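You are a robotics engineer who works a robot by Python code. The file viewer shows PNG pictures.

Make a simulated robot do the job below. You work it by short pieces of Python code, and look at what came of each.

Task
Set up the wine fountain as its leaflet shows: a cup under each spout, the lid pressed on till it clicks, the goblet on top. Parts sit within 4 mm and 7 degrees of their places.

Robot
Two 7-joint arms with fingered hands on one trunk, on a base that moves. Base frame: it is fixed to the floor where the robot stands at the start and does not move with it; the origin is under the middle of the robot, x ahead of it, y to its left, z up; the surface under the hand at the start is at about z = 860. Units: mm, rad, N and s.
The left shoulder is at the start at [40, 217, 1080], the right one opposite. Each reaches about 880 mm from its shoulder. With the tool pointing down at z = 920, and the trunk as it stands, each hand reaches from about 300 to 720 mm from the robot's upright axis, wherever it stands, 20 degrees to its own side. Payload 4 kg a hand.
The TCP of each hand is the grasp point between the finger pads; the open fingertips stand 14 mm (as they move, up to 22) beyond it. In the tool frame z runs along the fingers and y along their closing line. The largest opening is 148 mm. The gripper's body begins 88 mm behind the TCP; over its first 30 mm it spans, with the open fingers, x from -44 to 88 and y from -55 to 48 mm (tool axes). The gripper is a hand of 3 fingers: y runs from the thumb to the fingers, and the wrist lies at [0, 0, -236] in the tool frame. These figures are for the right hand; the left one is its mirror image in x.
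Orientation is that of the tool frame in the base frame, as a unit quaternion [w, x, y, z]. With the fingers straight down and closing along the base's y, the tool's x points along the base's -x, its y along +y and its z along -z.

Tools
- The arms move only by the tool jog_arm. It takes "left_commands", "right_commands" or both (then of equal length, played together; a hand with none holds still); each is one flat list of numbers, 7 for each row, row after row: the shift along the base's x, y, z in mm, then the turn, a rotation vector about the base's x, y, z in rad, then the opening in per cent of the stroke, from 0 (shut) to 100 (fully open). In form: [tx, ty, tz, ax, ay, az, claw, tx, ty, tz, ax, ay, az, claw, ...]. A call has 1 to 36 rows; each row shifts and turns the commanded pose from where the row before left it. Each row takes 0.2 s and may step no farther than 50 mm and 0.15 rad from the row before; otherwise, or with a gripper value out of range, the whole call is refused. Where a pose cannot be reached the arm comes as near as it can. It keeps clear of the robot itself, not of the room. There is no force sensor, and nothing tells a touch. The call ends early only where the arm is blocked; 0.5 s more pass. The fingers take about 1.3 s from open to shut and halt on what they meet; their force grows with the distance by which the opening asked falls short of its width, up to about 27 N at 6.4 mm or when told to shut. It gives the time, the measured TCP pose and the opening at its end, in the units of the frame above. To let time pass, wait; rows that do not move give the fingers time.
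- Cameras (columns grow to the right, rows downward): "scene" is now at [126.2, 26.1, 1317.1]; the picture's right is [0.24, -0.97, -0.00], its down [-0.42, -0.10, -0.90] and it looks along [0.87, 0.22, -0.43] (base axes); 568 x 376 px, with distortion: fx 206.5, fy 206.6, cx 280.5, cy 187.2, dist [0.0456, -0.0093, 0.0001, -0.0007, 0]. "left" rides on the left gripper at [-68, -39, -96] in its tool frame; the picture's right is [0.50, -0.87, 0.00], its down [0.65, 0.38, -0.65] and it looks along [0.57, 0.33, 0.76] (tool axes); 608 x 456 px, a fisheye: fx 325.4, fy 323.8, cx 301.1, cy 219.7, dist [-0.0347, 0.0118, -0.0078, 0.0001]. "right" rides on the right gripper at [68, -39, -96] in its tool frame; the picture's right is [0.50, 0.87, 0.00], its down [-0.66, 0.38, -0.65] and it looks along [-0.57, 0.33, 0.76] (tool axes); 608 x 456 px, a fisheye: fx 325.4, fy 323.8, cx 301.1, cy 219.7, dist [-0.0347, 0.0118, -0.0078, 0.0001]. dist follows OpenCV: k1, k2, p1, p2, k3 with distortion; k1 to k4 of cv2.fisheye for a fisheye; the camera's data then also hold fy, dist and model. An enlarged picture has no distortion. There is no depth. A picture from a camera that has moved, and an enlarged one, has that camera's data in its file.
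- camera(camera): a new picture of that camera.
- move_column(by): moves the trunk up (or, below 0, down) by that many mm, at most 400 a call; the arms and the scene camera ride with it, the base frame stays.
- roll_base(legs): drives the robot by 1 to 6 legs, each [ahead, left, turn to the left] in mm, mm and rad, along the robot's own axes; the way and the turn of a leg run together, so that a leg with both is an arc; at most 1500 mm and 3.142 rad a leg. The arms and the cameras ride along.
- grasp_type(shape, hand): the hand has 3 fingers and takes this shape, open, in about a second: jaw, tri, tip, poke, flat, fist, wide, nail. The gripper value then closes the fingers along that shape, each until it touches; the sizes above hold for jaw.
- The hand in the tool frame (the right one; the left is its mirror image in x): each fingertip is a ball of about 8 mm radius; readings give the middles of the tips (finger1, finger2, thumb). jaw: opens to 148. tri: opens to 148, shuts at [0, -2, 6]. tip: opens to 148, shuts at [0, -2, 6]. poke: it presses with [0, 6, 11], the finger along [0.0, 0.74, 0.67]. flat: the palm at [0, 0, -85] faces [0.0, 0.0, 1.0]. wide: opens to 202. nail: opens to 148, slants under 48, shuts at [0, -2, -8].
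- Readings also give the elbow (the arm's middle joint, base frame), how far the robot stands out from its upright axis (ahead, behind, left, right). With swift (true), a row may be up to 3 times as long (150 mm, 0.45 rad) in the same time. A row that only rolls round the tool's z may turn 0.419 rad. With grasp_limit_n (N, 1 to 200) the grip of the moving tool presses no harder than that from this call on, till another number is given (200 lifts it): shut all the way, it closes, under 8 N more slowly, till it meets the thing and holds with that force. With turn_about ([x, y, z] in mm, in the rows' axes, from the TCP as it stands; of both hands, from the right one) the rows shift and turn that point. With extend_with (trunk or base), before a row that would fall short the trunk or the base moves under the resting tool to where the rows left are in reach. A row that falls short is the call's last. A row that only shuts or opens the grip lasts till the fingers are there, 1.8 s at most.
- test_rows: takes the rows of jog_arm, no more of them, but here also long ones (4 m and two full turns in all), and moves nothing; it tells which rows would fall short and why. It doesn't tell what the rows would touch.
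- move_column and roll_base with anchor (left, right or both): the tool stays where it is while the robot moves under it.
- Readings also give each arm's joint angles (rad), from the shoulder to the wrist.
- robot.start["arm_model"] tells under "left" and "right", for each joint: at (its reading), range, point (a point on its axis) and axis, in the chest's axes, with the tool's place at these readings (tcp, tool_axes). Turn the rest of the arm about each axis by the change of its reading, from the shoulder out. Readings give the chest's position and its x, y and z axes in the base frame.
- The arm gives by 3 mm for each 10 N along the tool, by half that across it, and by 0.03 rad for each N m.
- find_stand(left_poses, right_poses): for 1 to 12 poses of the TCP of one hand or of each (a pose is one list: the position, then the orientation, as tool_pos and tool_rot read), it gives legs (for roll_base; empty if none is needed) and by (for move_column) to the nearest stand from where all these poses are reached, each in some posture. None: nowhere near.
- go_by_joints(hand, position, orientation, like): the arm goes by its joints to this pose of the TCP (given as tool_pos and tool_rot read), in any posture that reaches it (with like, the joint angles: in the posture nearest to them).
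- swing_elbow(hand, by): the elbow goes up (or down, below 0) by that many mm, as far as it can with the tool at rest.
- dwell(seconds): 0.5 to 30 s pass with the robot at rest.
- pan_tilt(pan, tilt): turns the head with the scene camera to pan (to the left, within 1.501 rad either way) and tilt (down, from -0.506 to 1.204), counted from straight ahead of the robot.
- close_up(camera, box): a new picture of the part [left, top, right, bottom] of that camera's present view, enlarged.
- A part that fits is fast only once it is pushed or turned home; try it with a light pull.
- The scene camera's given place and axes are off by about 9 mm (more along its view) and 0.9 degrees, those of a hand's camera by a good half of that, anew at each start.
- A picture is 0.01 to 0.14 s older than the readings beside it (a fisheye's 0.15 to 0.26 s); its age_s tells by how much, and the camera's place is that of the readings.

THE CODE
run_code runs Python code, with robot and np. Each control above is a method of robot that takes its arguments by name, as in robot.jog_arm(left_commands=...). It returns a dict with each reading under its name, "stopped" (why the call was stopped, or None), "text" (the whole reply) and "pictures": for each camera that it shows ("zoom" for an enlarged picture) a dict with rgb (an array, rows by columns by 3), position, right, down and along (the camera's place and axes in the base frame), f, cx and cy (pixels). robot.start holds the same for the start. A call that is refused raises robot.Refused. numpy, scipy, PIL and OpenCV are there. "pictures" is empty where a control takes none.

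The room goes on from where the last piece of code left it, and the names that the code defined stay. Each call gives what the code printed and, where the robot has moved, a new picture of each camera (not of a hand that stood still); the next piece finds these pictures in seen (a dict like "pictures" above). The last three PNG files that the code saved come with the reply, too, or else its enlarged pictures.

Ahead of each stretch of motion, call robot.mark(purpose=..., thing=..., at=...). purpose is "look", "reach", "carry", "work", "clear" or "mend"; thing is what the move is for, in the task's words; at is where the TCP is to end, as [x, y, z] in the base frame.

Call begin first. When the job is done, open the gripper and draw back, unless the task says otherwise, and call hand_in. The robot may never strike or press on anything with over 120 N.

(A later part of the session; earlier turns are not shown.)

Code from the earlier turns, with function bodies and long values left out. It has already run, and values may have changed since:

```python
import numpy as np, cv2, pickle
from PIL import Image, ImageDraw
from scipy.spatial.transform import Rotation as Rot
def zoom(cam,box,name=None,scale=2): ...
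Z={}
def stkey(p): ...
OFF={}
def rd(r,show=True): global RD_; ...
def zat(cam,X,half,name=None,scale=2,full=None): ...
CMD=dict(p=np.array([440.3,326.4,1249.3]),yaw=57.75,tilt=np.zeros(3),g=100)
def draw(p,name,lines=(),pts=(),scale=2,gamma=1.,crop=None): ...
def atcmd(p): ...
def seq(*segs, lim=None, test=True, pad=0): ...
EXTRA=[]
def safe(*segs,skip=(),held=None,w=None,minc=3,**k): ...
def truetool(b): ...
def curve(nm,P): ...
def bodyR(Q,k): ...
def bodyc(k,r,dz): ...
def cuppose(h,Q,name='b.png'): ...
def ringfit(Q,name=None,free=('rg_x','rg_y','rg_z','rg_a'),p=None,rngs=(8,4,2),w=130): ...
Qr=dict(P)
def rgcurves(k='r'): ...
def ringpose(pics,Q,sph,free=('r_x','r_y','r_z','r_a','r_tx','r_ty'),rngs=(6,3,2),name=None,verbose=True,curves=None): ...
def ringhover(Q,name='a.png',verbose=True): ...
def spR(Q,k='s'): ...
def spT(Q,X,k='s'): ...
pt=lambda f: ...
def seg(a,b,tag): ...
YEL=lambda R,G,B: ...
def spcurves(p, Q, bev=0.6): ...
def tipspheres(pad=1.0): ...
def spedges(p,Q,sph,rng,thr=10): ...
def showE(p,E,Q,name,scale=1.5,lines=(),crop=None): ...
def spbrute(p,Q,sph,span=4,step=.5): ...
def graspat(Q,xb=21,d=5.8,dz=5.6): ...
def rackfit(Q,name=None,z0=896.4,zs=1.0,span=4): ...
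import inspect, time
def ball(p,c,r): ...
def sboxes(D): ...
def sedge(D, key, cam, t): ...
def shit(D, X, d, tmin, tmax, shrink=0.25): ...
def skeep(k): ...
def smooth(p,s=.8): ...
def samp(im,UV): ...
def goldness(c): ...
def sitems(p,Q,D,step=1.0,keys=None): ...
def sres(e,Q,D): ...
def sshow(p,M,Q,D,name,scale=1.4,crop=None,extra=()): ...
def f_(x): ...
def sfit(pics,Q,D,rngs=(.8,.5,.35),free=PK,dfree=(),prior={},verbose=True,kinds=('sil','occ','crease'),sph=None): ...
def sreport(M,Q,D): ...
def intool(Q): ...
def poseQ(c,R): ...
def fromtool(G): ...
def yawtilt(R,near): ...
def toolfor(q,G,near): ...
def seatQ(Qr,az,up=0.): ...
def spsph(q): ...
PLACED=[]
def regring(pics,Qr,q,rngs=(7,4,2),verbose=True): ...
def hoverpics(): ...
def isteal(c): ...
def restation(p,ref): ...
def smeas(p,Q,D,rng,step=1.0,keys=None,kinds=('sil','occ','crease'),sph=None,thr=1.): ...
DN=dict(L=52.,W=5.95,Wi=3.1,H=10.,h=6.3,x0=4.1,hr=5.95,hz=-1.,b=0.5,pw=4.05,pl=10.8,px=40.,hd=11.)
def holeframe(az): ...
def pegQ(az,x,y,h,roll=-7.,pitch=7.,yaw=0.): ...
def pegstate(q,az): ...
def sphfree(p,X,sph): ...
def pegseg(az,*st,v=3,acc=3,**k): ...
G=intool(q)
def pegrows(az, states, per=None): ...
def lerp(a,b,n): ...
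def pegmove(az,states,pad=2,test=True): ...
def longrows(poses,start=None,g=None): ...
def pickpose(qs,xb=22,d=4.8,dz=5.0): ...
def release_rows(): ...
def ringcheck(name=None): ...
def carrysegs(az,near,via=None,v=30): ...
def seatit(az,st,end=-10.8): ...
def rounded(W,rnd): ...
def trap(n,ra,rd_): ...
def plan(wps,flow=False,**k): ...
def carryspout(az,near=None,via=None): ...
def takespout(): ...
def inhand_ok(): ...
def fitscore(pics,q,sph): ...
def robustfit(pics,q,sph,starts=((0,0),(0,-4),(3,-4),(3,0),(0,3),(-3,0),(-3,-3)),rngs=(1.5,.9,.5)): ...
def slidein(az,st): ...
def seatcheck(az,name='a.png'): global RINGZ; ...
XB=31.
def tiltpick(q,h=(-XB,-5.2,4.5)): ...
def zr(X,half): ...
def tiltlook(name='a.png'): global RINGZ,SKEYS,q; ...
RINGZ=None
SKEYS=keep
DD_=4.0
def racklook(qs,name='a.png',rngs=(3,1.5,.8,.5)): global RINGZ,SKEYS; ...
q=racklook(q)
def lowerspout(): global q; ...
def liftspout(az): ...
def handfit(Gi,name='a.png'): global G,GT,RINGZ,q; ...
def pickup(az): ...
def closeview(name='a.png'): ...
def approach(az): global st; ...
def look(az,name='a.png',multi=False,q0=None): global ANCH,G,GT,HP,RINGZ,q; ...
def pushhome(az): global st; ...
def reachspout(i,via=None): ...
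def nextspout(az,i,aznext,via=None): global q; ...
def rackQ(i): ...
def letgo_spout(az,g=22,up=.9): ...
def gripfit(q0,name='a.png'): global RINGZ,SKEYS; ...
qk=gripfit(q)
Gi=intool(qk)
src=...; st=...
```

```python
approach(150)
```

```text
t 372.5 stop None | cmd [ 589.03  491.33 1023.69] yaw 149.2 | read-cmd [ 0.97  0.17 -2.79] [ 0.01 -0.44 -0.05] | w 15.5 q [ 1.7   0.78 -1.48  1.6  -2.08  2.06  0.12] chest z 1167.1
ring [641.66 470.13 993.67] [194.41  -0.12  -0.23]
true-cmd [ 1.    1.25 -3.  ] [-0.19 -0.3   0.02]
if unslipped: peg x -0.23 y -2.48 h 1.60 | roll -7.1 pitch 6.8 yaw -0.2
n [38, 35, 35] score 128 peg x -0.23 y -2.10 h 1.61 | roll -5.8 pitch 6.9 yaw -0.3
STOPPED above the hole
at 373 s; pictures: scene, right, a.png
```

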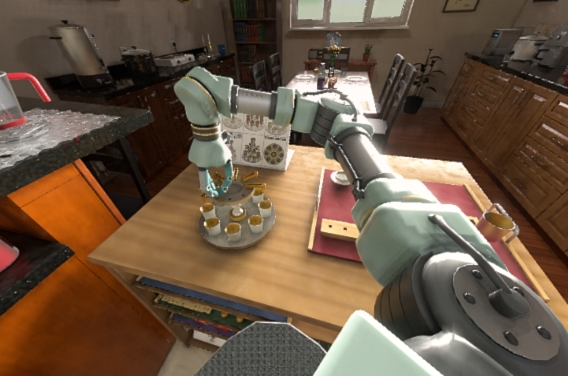

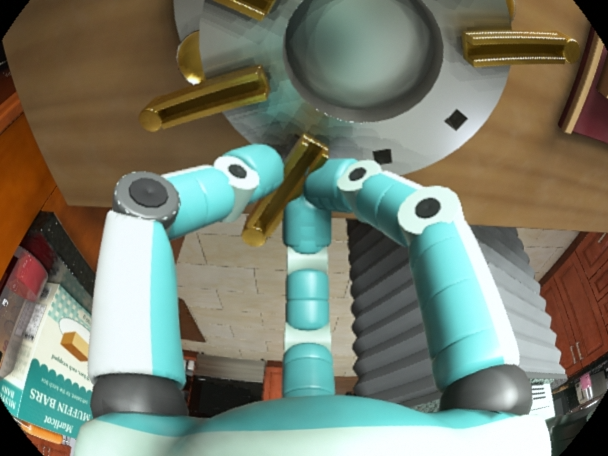

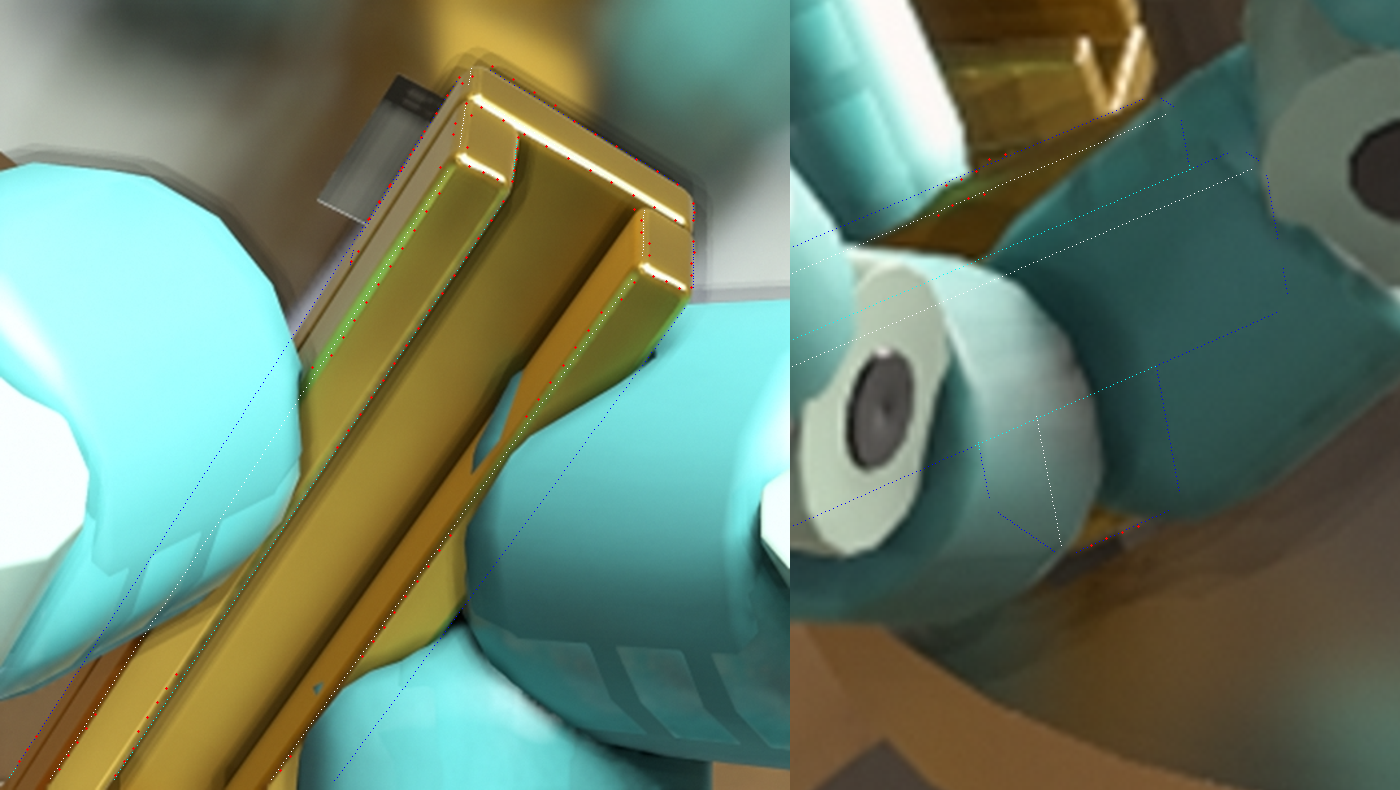

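```python
m1=[-.5,-.8,-.8,-7,7,0]; m2=[.2,.65,-1.2,-7,7,0]; m3=[.35,.7,-2.3,-6.3,6.3,0]
pegmove(150,lerp(st,m1,2)+[m2,m3],pad=3); st=look(150,'y.jpg'); closeview()
```

```text
t 374.0 stop None | cmd [ 590.86  493.73 1019.77] yaw 149.6 | read-cmd [ 0.24 -0.53 -4.27] [-0.05 -0.1   0.1 ] | w 15.5 q [ 1.7   0.77 -1.49  1.58 -2.08  2.06  0.1 ] chest z 1167.1
ring [641.65 470.1  993.69] [194.36  -0.16  -0.29]
true-cmd [ 0.18  1.12 -3.58] [-0.12 -0.1   0.07]
if unslipped: peg x -0.41 y 0.17 h -2.84 | roll -6.3 pitch 6.6 yaw 0.1
n [31, 35, 31] score 124 peg x -0.37 y 0.13 h -2.84 | roll -6.4 pitch 6.5 yaw 0.1
at 374 s; pictures: scene, right, a.png
```

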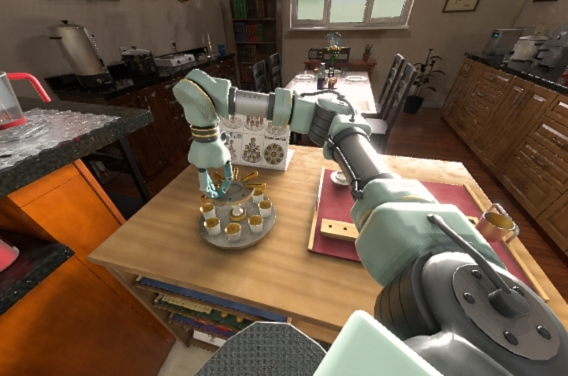

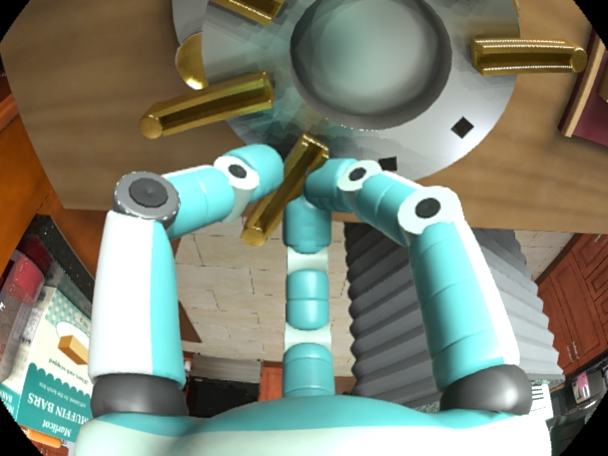

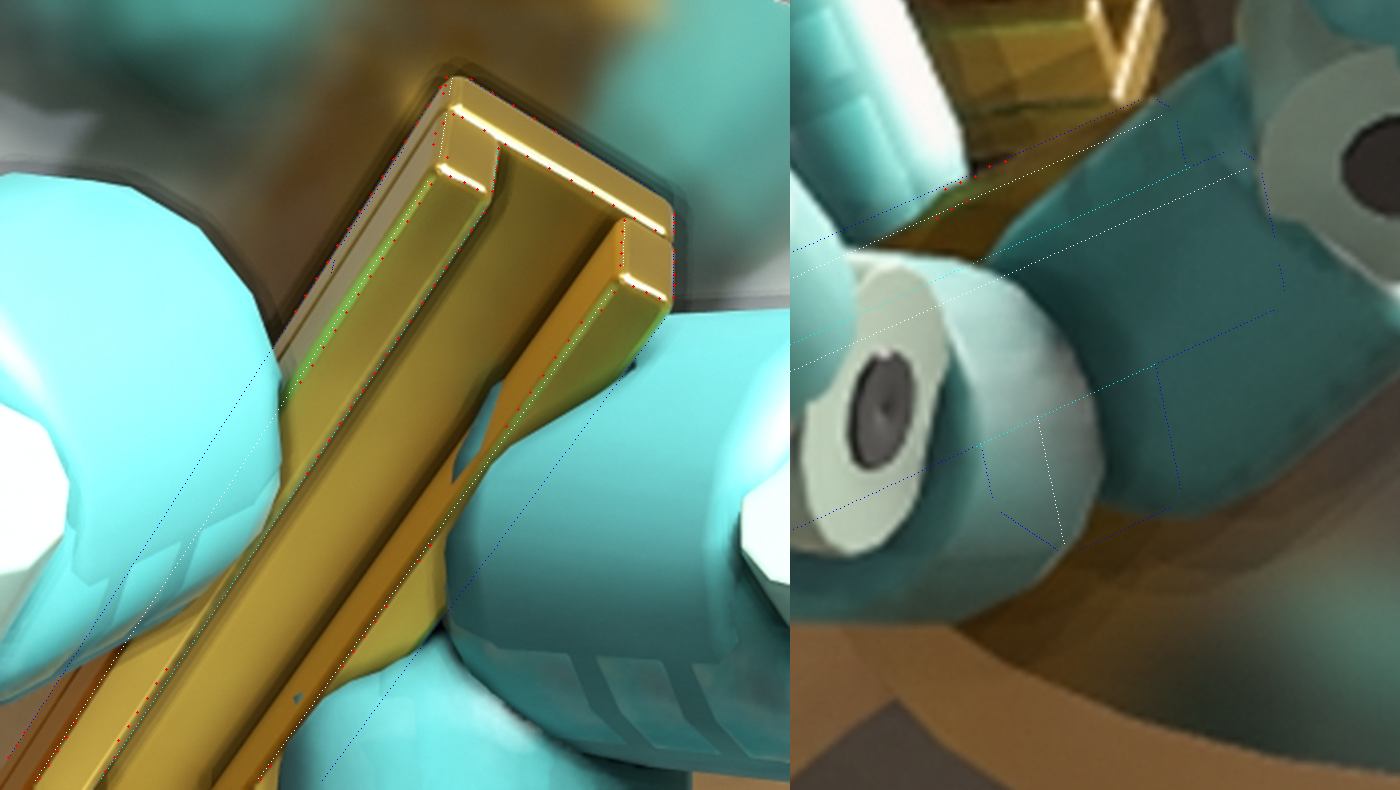

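```python
def pushhome(az,end=-11.0):
    global st
    m1=[0,.05,min(-2.8,st[2]-1),-3.3,3,0]; m2=[0,0,-6,-.3,.0,0]
    pegmove(az,lerp(st,m1,2)+lerp(m1,m2,2),pad=2); st=look(az,'y.jpg')
    if st[2]<-2.8 and abs(st[3])<3.5 and abs(st[4])<4:
        pegmove(az,lerp(st,[0,0,end,0,0,0],3),pad=2); st=look(az); return st[2]
    print('STOPPED at the mouth'); closeview()
print(pushhome(150,-10.8))
```

```text
t 375.5 stop None | cmd [ 586.95  492.41 1014.19] yaw 150.1 | read-cmd [ 0.05 -0.11 -4.49] [-0.09 -0.13  0.05] | w 15.5 q [ 1.71  0.78 -1.52  1.73 -2.2   2.04  0.24] chest z 1167.1
ring [641.6  469.95 993.73] [194.77  -0.1   -0.27]
true-cmd [ 0.34  0.72 -4.01] [-0.22 -0.11  0.04]
if unslipped: peg x -0.06 y -0.16 h -6.60 | roll -0.4 pitch -0.1 yaw -0.4
n [26, 34, 28] score 99 peg x -0.09 y -0.12 h -6.61 | roll -0.6 pitch 0.0 yaw -0.3
t 376.8 stop None | cmd [ 586.97  492.18 1009.88] yaw 150.4 | read-cmd [-0.27  0.72 -2.58] [-0.24  0.18  0.38] | w 15.6 q [ 1.7   0.78 -1.51  1.74 -2.2   2.02  0.24] chest z 1167.1
ring [641.2  470.3  993.68] [194.83  -0.26  -0.65]
true-cmd [-0.65  1.17 -2.67] [-0.28  0.02  0.17]
if unslipped: peg x -0.67 y -0.24 h -9.18 | roll -0.2 pitch 0.5 yaw 0.1
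n [25, 34, 28] score 94 peg x -0.27 y -0.27 h -9.04 | roll -0.6 pitch -0.7 yaw -0.0
-9.036334971851385
at 377 s; pictures: scene, right, a.png
```

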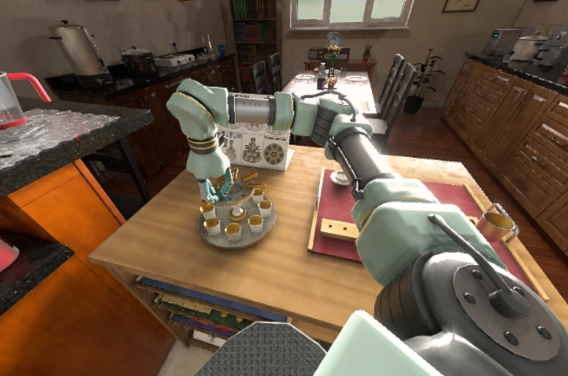

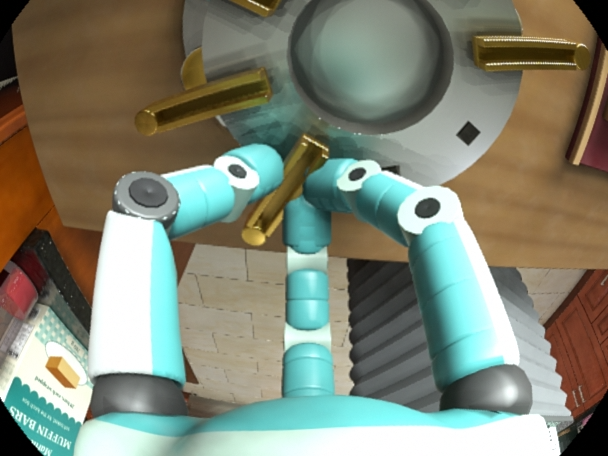

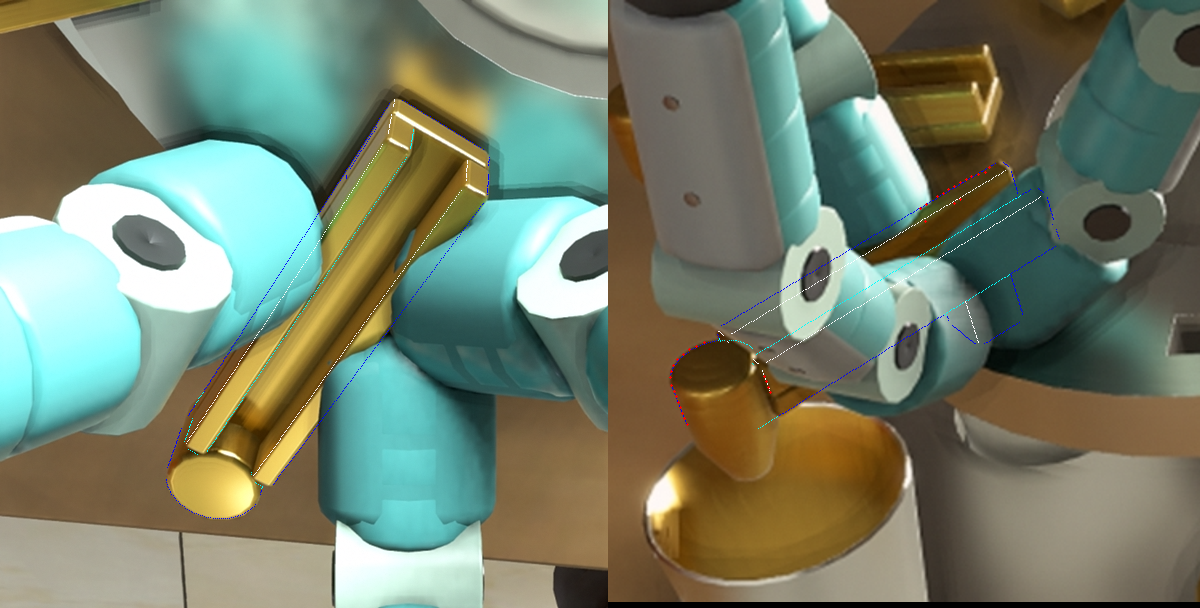

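```python
a0=CMD['p'].copy(); robot.mark(purpose='clear',thing='spout',at=(a0+[0,0,22]).tolist())
rows=[0,0,.7,0,0,0,22, 0,0,.6,0,0,0,22, 0,0,.7,0,0,0,22]+[0,0,0,0,0,0,22]*3
r=robot.jog_arm(right_commands=[float(x) for x in rows]); CMD['p']=a0+[0,0,2]; CMD['g']=22; rd(r); print(RD_['right_fingertips']); PLACED.append(seatQ(Qr,150))
qs=seatcheck(150,'a.png'); s_=pegstate(qs,150)
```

```text
t 379.0 stop None | cmd [ 586.97  492.18 1011.88] yaw 150.4 | read-cmd [ 1.03 -0.08 -1.88] [-0.35  0.21  0.27] | w 30.7 q [ 1.71  0.78 -1.51  1.74 -2.19  2.03  0.23] chest z 1167.1
[[22.3, 13.4, 6.0], [-20.7, 11.9, 6.2], [-0.6, -24.3, 6.0]]
ring [641.05 469.91 993.98] [194.75  -0.02  -0.52]
scores [149, 139] peg x 0.80 y -0.01 h -9.26 | roll -1.8 pitch -1.1 yaw -0.3
at 379 s; pictures: scene, right, a.png
```

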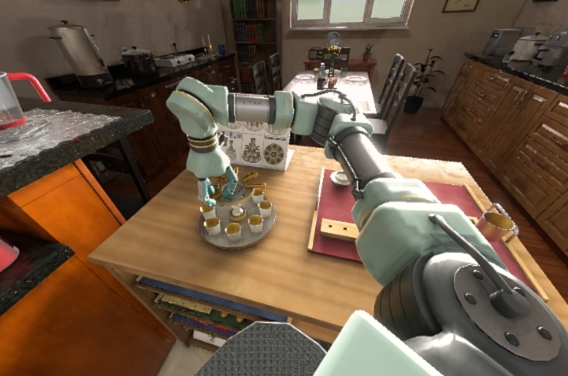

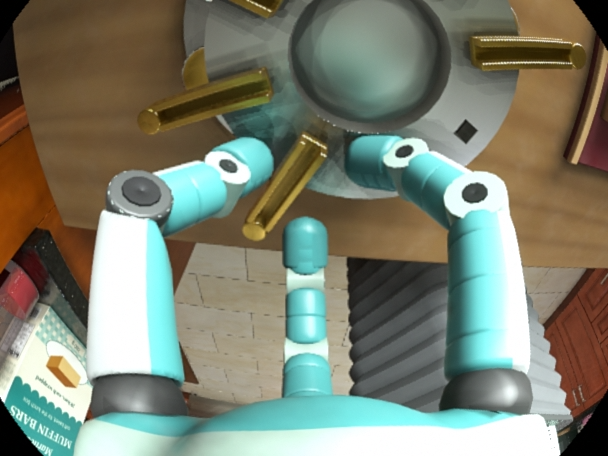

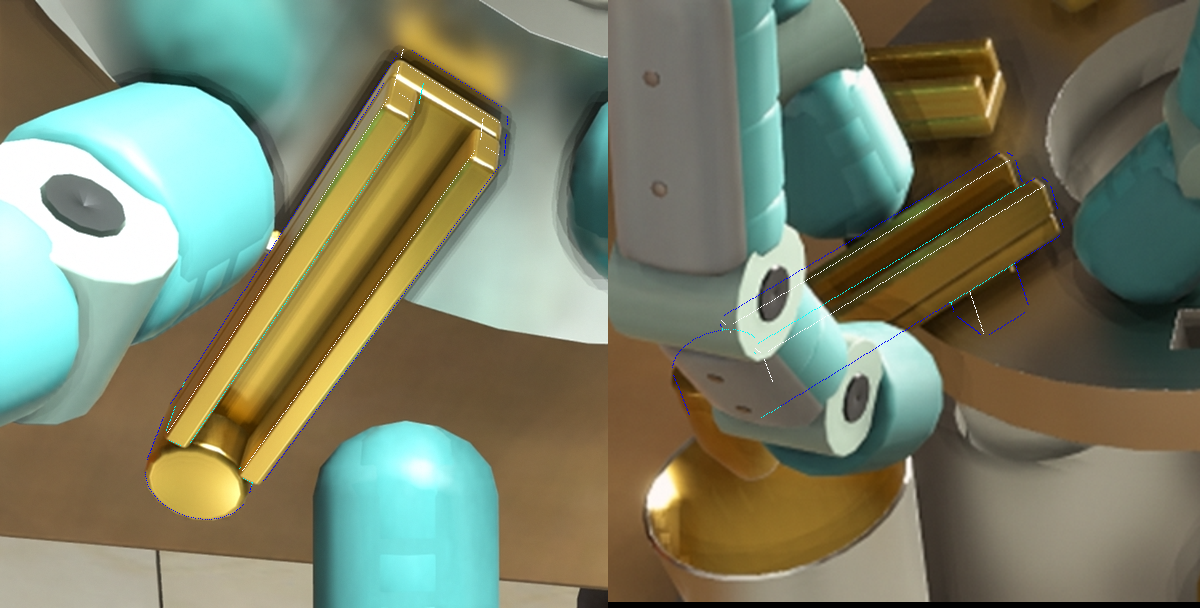

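```python
def trueoff():
    w=atcmd(zoom('right',[200,0,520,190])); Qn=ringcheck(); Qr.update({k:Qn[k] for k in('r_x','r_y','r_a','r_tx','r_ty')})
    OFF[stkey(w)]=np.r_[0,0,0,np.array(RD_['right_tool_pos'])-CMD['p']]; regring([w],Qr,PLACED[-1],verbose=False); pt_,Rt=truetool(w); print('true-cmd',pt_-CMD['p']); return pt_-CMD['p']
def presspose(az,h): 
    qq=seatQ(Qr,az); return toolfor(qq,(np.array([-39,-2,14+h]),np.diag([1,-1,-1.])),CMD['yaw'])
off=trueoff(); p,y,t=presspose(150,5); p=p-off; print(p-CMD['p'],y,t)
robot.mark(purpose='work',thing='spout',at=(p-[0,0,5]).tolist())
seq(([CMD['p']+[0,0,13],p+[0,0,3]],dict(yaw=y,tilt=t,g=0,gwin=(.55,1),v=7,acc=4,rnd=4)),([p],dict(v=3)),pad=3); print(RD_['right_fingertips'])
off=trueoff(); print(spR(seatQ(Qr,150)).T@(CMD['p']+off-spT(seatQ(Qr,150),[39,-2,14]))); s=zat('scene',spT(seatQ(Qr,150),[30,0,0]),24,'a.png',1.4)
```

```text
ring [641.02 469.89 994.  ] [194.75  -0.04  -0.52]
true-cmd [-0.29  0.91 -2.1 ]
[ 8.93  0.84 12.47] 149.75173681750996 [-0.04 -0.52 -0.  ]
t 381.5 stop None | cmd [ 595.9   493.02 1024.35] yaw 149.8 | read-cmd [-0.7  -0.52 -1.75] [-0.05  0.18  0.34] | w 0.0 q [ 1.76  0.74 -1.56  1.61 -2.15  2.1   0.13] chest z 1167.1
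[[5.9, 4.0, 7.2], [-6.6, 4.2, 5.8], [-0.1, -5.6, 5.7]]
ring [641.7  470.03 993.67] [194.73  -0.07  -0.26]
true-cmd [-0.12  0.71 -2.48]
[-0.36 -0.64  4.44]
at 381 s; pictures: scene, right, a.png
```

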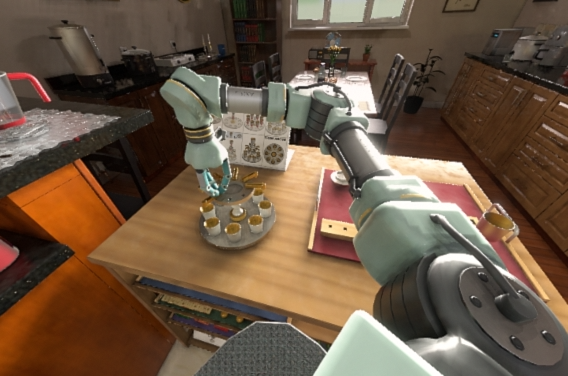

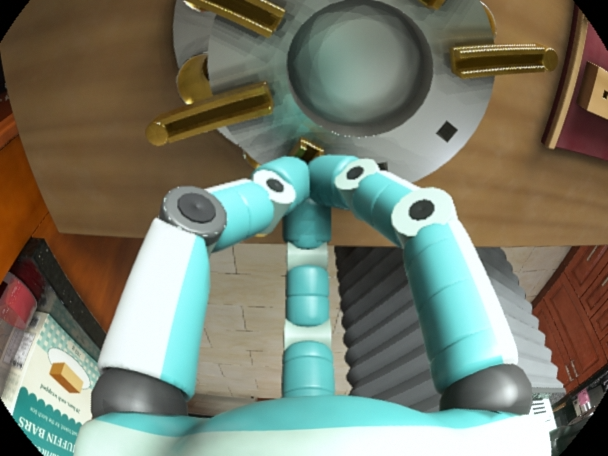

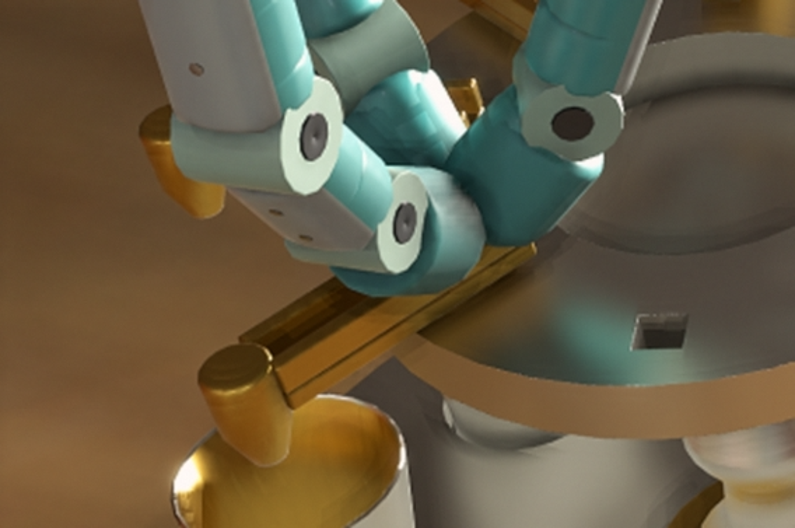

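```python
Rs=spR(seatQ(Qr,150)); seq(([CMD['p']+Rs@[.3,1.,-4.5]],dict(v=2,acc=2)),pad=3); print(RD_['right_fingertips'])
off=trueoff(); print(spR(seatQ(Qr,150)).T@(CMD['p']+off-spT(seatQ(Qr,150),[39,-2,14]))); qs=seatQ(Qr,150); s=zat('scene',spT(qs,[30,0,0]),24); s0=zat('scene',[641,470,1000],52); regring([s0],Qr,qs,verbose=False); sshow(s,[],qs,DN,'a.png',1.7)
```

```text
t 383.0 stop None | cmd [ 596.69  493.72 1019.85] yaw 149.8 | read-cmd [-0.29 -1.22 -2.35] [-0.05  0.18  0.34] | w 0.0 q [ 1.75  0.74 -1.56  1.61 -2.15  2.09  0.13] chest z 1166.1
[[5.0, 4.0, 7.0], [-6.6, 4.2, 5.8], [-0.1, -5.6, 5.7]]
ring [641.43 470.75 993.69] [194.75  -0.92  -1.35]
true-cmd [-0.49  0.94 -1.66]
[ 0.69 -0.18  1.96]
at 383 s; pictures: scene, right, a.png
```

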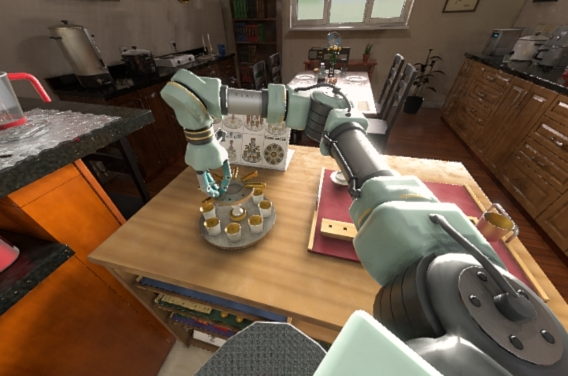

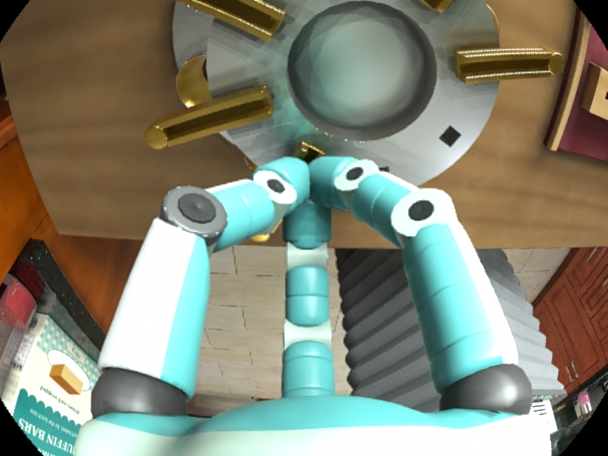

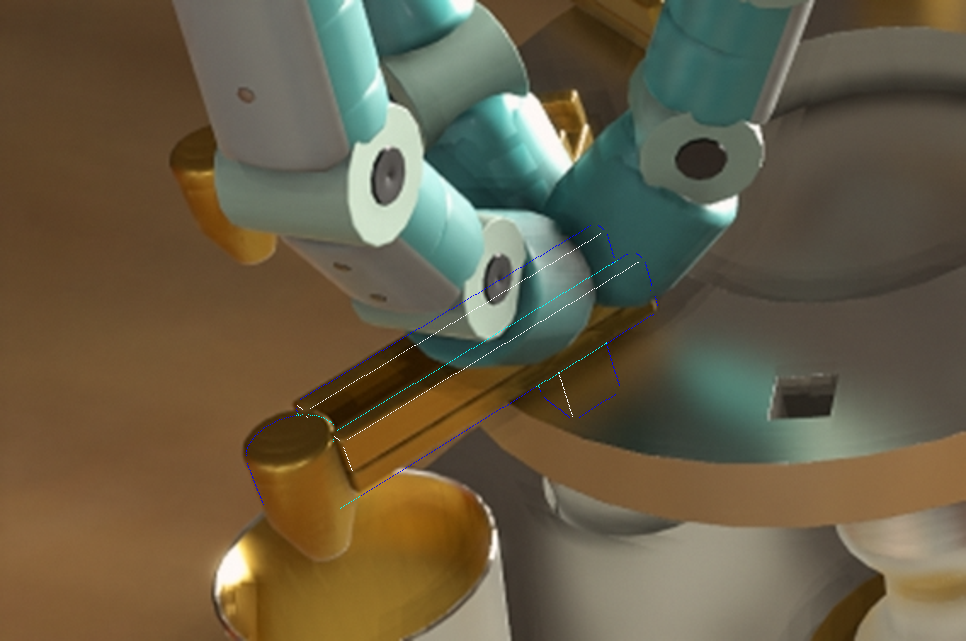

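```python
EXTRA[:]=[(*spT(x,[xb,0,0])[:2],8,1004.5) for x in PLACED for xb in(0,12,24,36,48)]
i=6; p1=pickpose(rackQ(i),xb=XB,d=DD_)+[-.5,1.,4]; robot.mark(purpose='reach',thing='spout',at=(p1-[0,0,4]).tolist()); a0=CMD['p']
sg=([a0+[0,0,22],np.r_[600,345,1040.],p1+[0,25,75],p1+[0,0,35],p1],dict(flow=True,yaw=178.3,tilt=np.zeros(3),g=26,v=36,skip=(2,4),ease=7,rnd=25))
if safe(sg,pad=3,minc=-1): q=racklook(rackQ(i),'b.png')
def allspouts(name='a.png'):
    global RINGZ; RINGZ=Qr['r_z']; Qn=ringcheck(); Qr.update({k:Qn[k] for k in('r_x','r_y','r_a','r_tx','r_ty')})
    s=zat('scene',[641,470,1000],52); regring([s],Qr,PLACED[-1],verbose=False); im=draw(s,None,scale=2.4); d=ImageDraw.Draw(im); out=[]
    for x in PLACED:
        az=(np.degrees(x['s_a'])+180)%360; qs=seatQ(Qr,az); s2=zat('scene',spT(qs,[26,0,-8]),22); best=[]
        for h,pit in ((-10.8,0),(-10.5,-2.4),(-9.3,-2.8)):
            best.append((fitscore([s2],pegQ(az,0,0,h,0,pit),np.array([[0,0,0,1.]])),h,pit))
        print(round(az),[(round(b[0]),b[1],b[2]) for b in best]); b=max(best); qq=pegQ(az,0,0,b[1],0,b[2])
        for e in sitems(s,qq,DN,.25):
            if e['kind']=='sil' and e['key'][0]!='peg':
                for u,v in (e['uv']+.5)*2.4-.5: d.point((u,v),fill=(0,0,255))
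    im.crop((150,150,1250,750)).save(name)
allspouts()
```

```text
clear fingers 2.3 [ 596.69  493.72 1021.28] | held 99.0 None
t 389.1 stop None | cmd [628.47 -87.02 909.9 ] yaw 178.3 | read-cmd [-0.47 -0.98 -3.5 ] [0.   0.11 0.21] | w 37.4 q [ 1.77  2.41 -1.67  2.14 -2.38  2.07 -1.51] chest z 1168.0
n 323 s_x 597.74(0.04) s_y -80.14(0.02) s_z 902.84(0.07) s_a -1.82(0.03)
head in tool [-30.92  -5.96   7.06]
ring [641.38 469.95 993.86] [194.66  -0.02  -0.18]
285 [(51, -10.8, 0), (111, -10.5, -2.4), (64, -9.3, -2.8)]
330 [(41, -10.8, 0), (76, -10.5, -2.4), (35, -9.3, -2.8)]
15 [(45, -10.8, 0), (49, -10.5, -2.4), (42, -9.3, -2.8)]
61 [(59, -10.8, 0), (116, -10.5, -2.4), (117, -9.3, -2.8)]
105 [(53, -10.8, 0), (93, -10.5, -2.4), (33, -9.3, -2.8)]
150 [(47, -10.8, 0), (53, -10.5, -2.4), (41, -9.3, -2.8)]
at 389 s; pictures: scene, right, b.png, a.png
```

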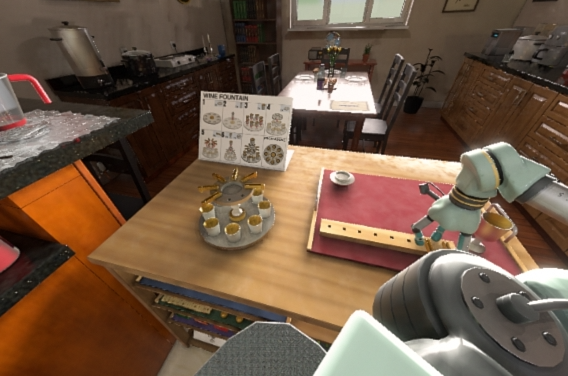

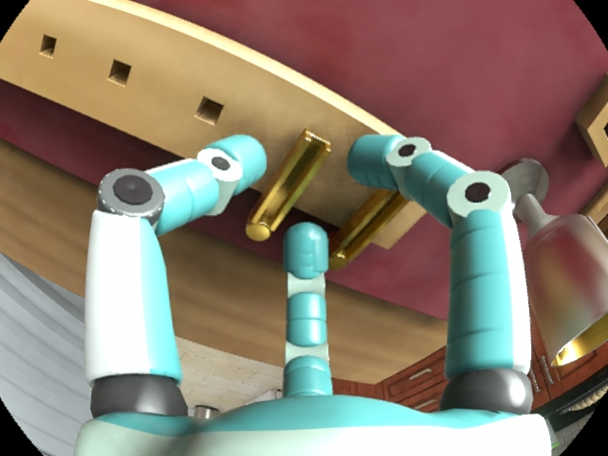

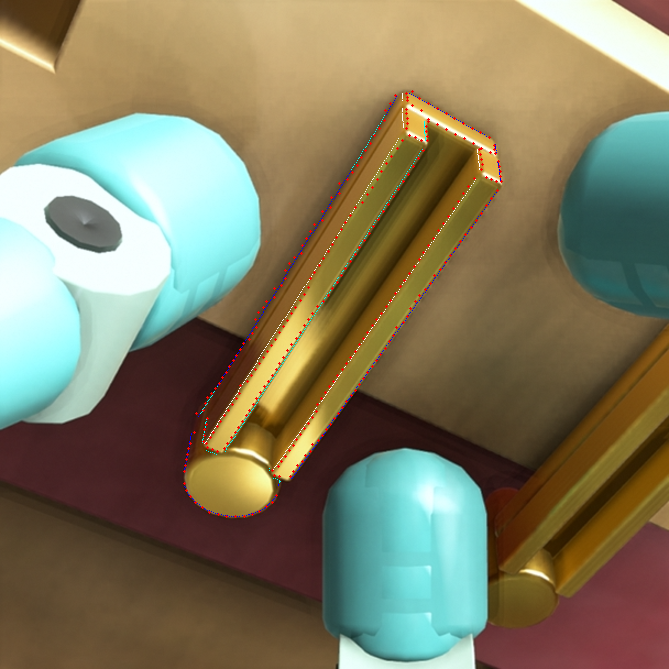

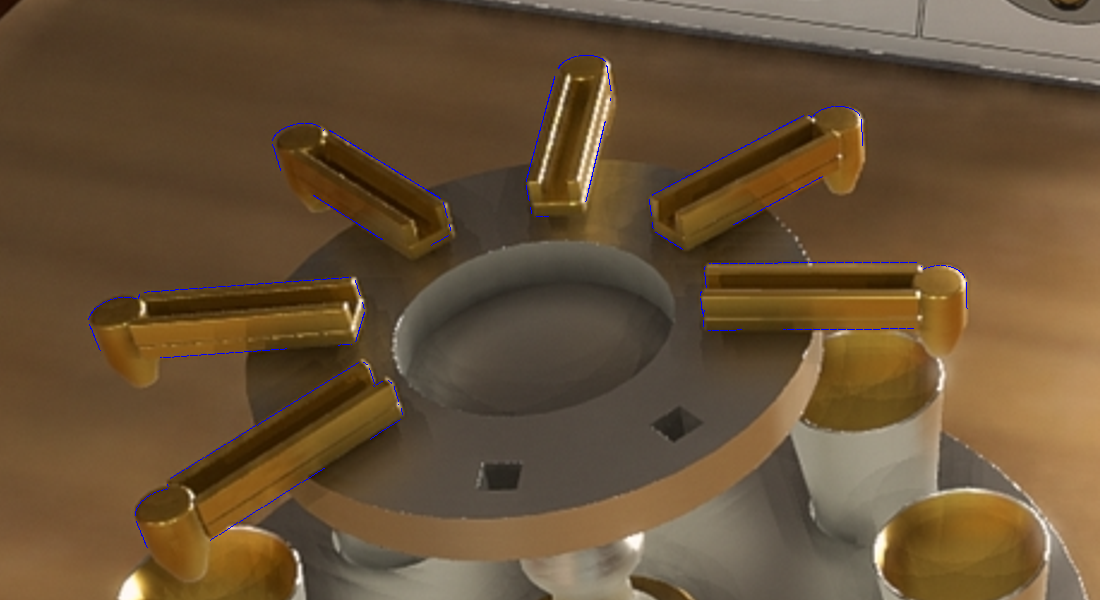

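```python
DD_=4.4
def lowerspout():
    global q
    for k in range(2):
        tgt=pickpose(q,xb=XB,d=DD_,dz=4.7); print(tgt-CMD['p']); seq(([tgt],dict(v=3,acc=3,g=22)),pad=3)
        q=racklook(q,'y.jpg',rngs=(2,1.2,.8,.5)); h=intool(q); yb=(h[0]+h[1]@[XB,0,0])[1]
        if 4.4<h[0][2]<5.5 and abs(yb+DD_)<1.1: return True
    return False
def takespout():
    seq(('g',0),('wait',4),lim=10)
    for k in range(2):
        T=np.array(RD_['right_fingertips']); print(T.tolist()); gap=T[:2,1].mean()-T[2,1]
        if 21.3<gap<25.5 and abs(T[0,1]-T[1,1])<2 and T[2,1]>-21: return True
        if k==0: rd(robot.dwell(seconds=.6))
    print('CHECK GRIP',gap); return False
pickup(195)
```

```text
[ 0.12  1.5  -2.36]
t 390.2 stop None | cmd [628.58 -85.52 907.54] yaw 178.3 | read-cmd [-0.28 -0.28 -3.14] [0.   0.11 0.21] | w 31.7 q [ 1.77  2.41 -1.67  2.14 -2.38  2.07 -1.5 ] chest z 1168.0
n 324 s_x 598.09(0.04) s_y -80.15(0.02) s_z 901.76(0.08) s_a -2.02(0.03)
head in tool [-30.63  -4.47   5.78]
[ 0.34 -0.12 -1.08]
t 391.1 stop None | cmd [628.92 -85.64 906.46] yaw 178.3 | read-cmd [-1.02 -1.36 -2.86] [0.   0.11 0.21] | w 32.0 q [ 1.78  2.41 -1.68  2.14 -2.38  2.07 -1.5 ] chest z 1168.0
n 323 s_x 598.50(0.04) s_y -80.62(0.02) s_z 901.85(0.08) s_a -1.99(0.03)
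head in tool [-30.55  -4.11   4.61]
t 393.0 stop None | cmd [628.92 -85.64 906.46] yaw 178.3 | read-cmd [-1.02 -1.26 -2.96] [0.   0.11 0.21] | w 13.9 q [ 1.78  2.41 -1.68  2.14 -2.38  2.07 -1.5 ] chest z 1168.0
[[6.8, 7.2, 3.8], [-6.7, 7.0, 4.3], [0.0, -16.0, 6.1]]
t 394.7 stop None | cmd [628.92 -85.64 934.46] yaw 178.3 | read-cmd [ 0.08 -0.66 -3.96] [0.   0.11 0.21] | w 14.4 q [ 1.72  2.4  -1.58  2.15 -2.33  2.1  -1.51] chest z 1168.0
[[5.7, 6.9, 2.8], [-6.7, 7.0, 4.3], [0.0, -16.0, 6.1]]
scores [76, 76, 76, 76] in hand [-30.98  -4.4    4.4 ] [-0.9  -4.63  1.83]
at 395 s; pictures: scene, right, a.png
```

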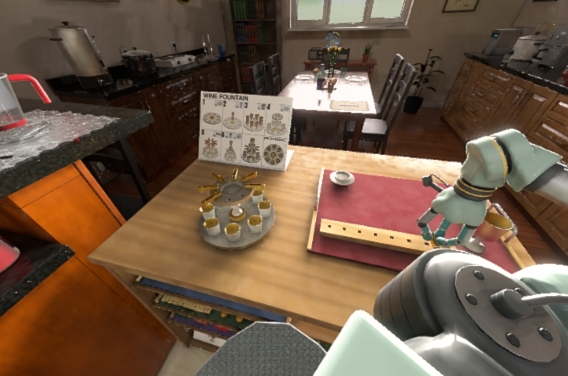

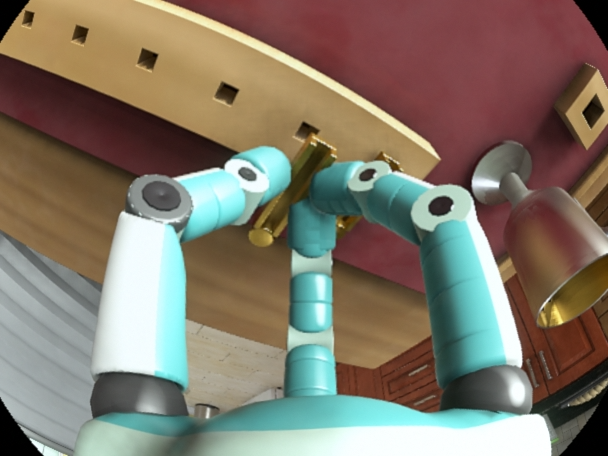

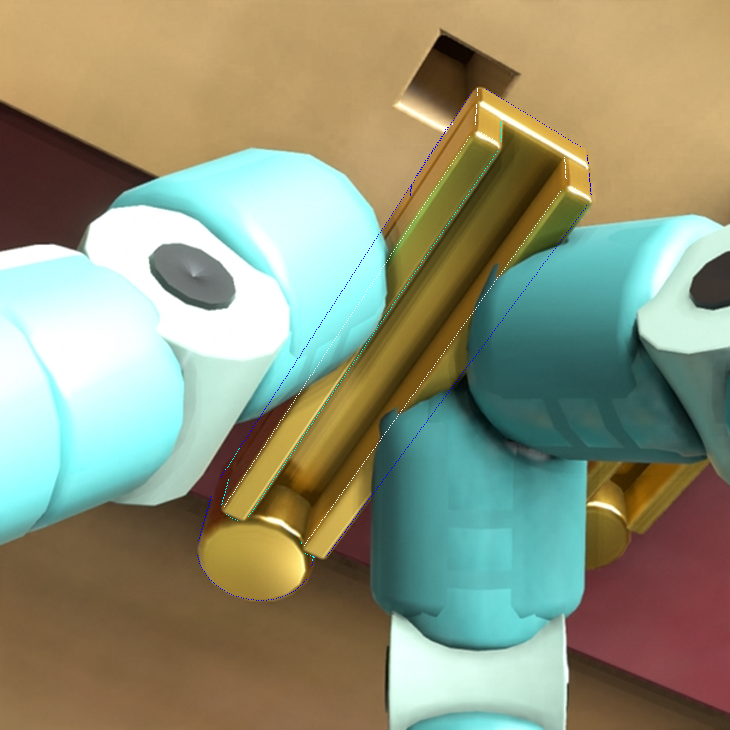

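```python
Z['gobA']=zoom('right',[450,130,608,340]); Z['gobAs']=zat('scene',[674,-212,925],34); Z['gobA_off']=np.array(RD_['right_tool_pos'])-CMD['p']
src=inspect.getsource(carryspout).replace('[.5,1.5,-3.]','[.3,1.,-3.]'); exec(src)
if carryspout(195,via=[np.array([585,320,1056.])]): st=look(195,multi=True)
```

```text
Traceback (most recent call last):
  File "code178", line 2, in <module>
    src=inspect.getsource(carryspout).replace('[.5,1.5,-3.]','[.3,1.,-3.]'); exec(src)
        ~~~~~~~~~~~~~~~~~^^^^^^^^^^^^
OSError: could not get source code
at 395 s; pictures: 1313_zoom.png, 1315_zoom.png
```

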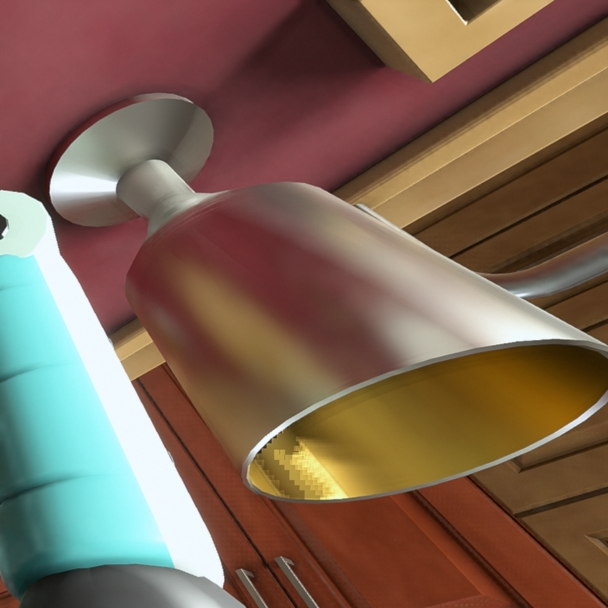

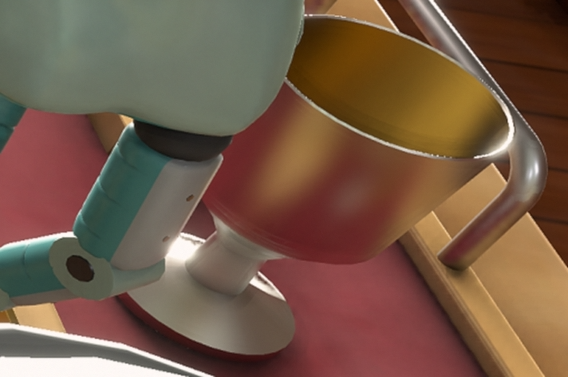

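```python
if carryspout(195,via=[np.array([585,320,1056.])]): st=look(195,multi=True)
```

```text
rows 23
clear fingers 24.1 [ 583.63  447.88 1033.56] | held 4.4 [ 583.63  447.88 1033.56]
t 400.2 stop None | cmd [ 583.63  447.88 1033.56] yaw 195.0 | read-cmd [-0.13 -1.38 -4.06] [-0.3  -0.1   0.18] | w 13.0 q [ 1.68  0.82 -1.42  1.71 -2.22  2.31 -0.74] chest z 1167.7
ring [641.56 470.12 993.74] [194.56   0.09  -0.18]
true-cmd [-1.09 -0.   -3.02] [-0.33 -0.03  0.19]
if unslipped: peg x -6.65 y -5.89 h 8.97 | roll -7.4 pitch 7.1 yaw 0.3
scores [123, 123, 123, 105, 102] n [38, 29, 42] score 122 peg x -5.87 y -6.03 h 9.84 | roll -9.5 pitch 6.7 yaw 0.7
at 400 s; pictures: scene, right, a.png
```

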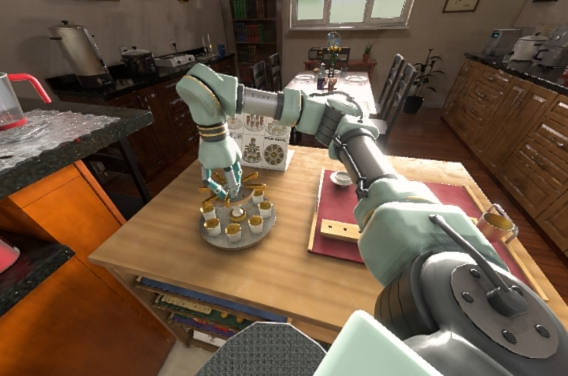

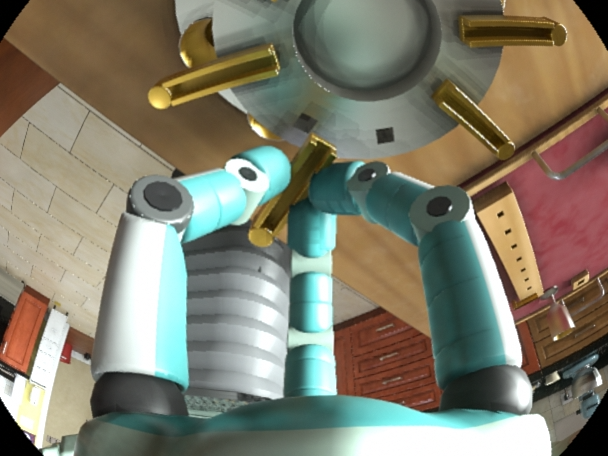

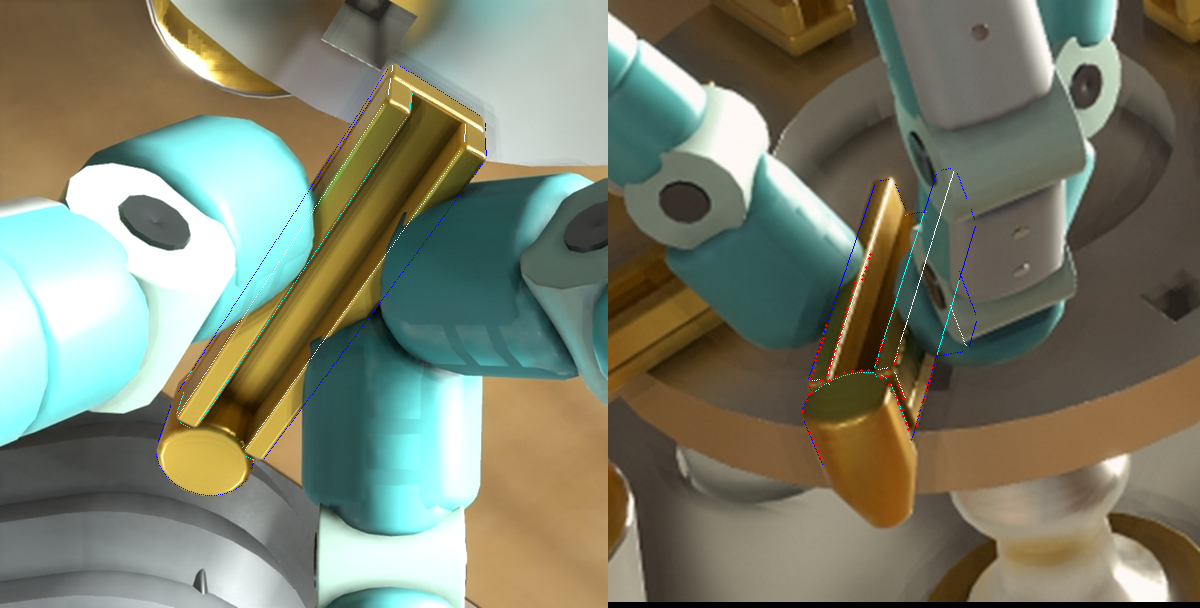

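```python
def slidein(az,st):
    m1=[np.clip(st[0]+1.2,-1.5,-.6),np.clip(st[1]+1.3,-1.3,-.5),-.8,-7,7,0]; m2=[.35,.6,-1.2,-7,7,0]; m3=[.45,.65,-2.3,-6.3,6.3,0]
    pegmove(az,lerp(st,m1,2)+[m2,m3],pad=3)
def approach(az):
    global st
    pegmove(az,lerp(st,[-2.0,-1.8,1.6,-7,7,0],4),pad=3); st=look(az,'y.jpg')
    if -4.2<st[0]<0 and -4.2<st[1]<0 and -.3<st[2]<3.8 and abs(st[3]+7)<2 and abs(st[4]-7)<2: slidein(az,st); st=look(az,'a.png')
    else: print('STOPPED above the hole'); closeview()
approach(195)
```

```text
t 401.9 stop None | cmd [ 586.76  451.84 1025.16] yaw 194.4 | read-cmd [-0.26 -0.84 -1.96] [ 0.03 -0.22  0.21] | w 13.1 q [ 1.64  0.84 -1.38  1.72 -2.21  2.25 -0.72] chest z 1167.7
ring [641.55 470.09 993.72] [194.54   0.05  -0.2 ]
true-cmd [-0.42 -0.23 -2.13] [-0.26 -0.14  0.2 ]
if unslipped: peg x -1.33 y -2.31 h 2.51 | roll -6.9 pitch 6.9 yaw 0.0
n [43, 28, 47] score 121 peg x -1.25 y -1.71 h 2.60 | roll -5.4 pitch 6.6 yaw 0.3
t 403.3 stop None | cmd [ 587.55  454.96 1020.3 ] yaw 194.1 | read-cmd [-0.95 -0.46 -2.7 ] [ 0.01 -0.01  0.04] | w 13.1 q [ 1.63  0.82 -1.39  1.7  -2.22  2.25 -0.71] chest z 1167.7
ring [641.17 470.39 993.93] [193.55   0.03  -0.06]
true-cmd [-1.5   0.54 -2.08] [-0.02  0.03 -0.12]
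if unslipped: peg x -0.16 y 0.54 h -2.35 | roll -6.0 pitch 6.3 yaw 0.7
n [28, 30, 40] score 109 peg x -0.07 y 0.07 h -2.23 | roll -7.3 pitch 5.5 yaw -0.1
at 403 s; pictures: scene, right, a.png
```

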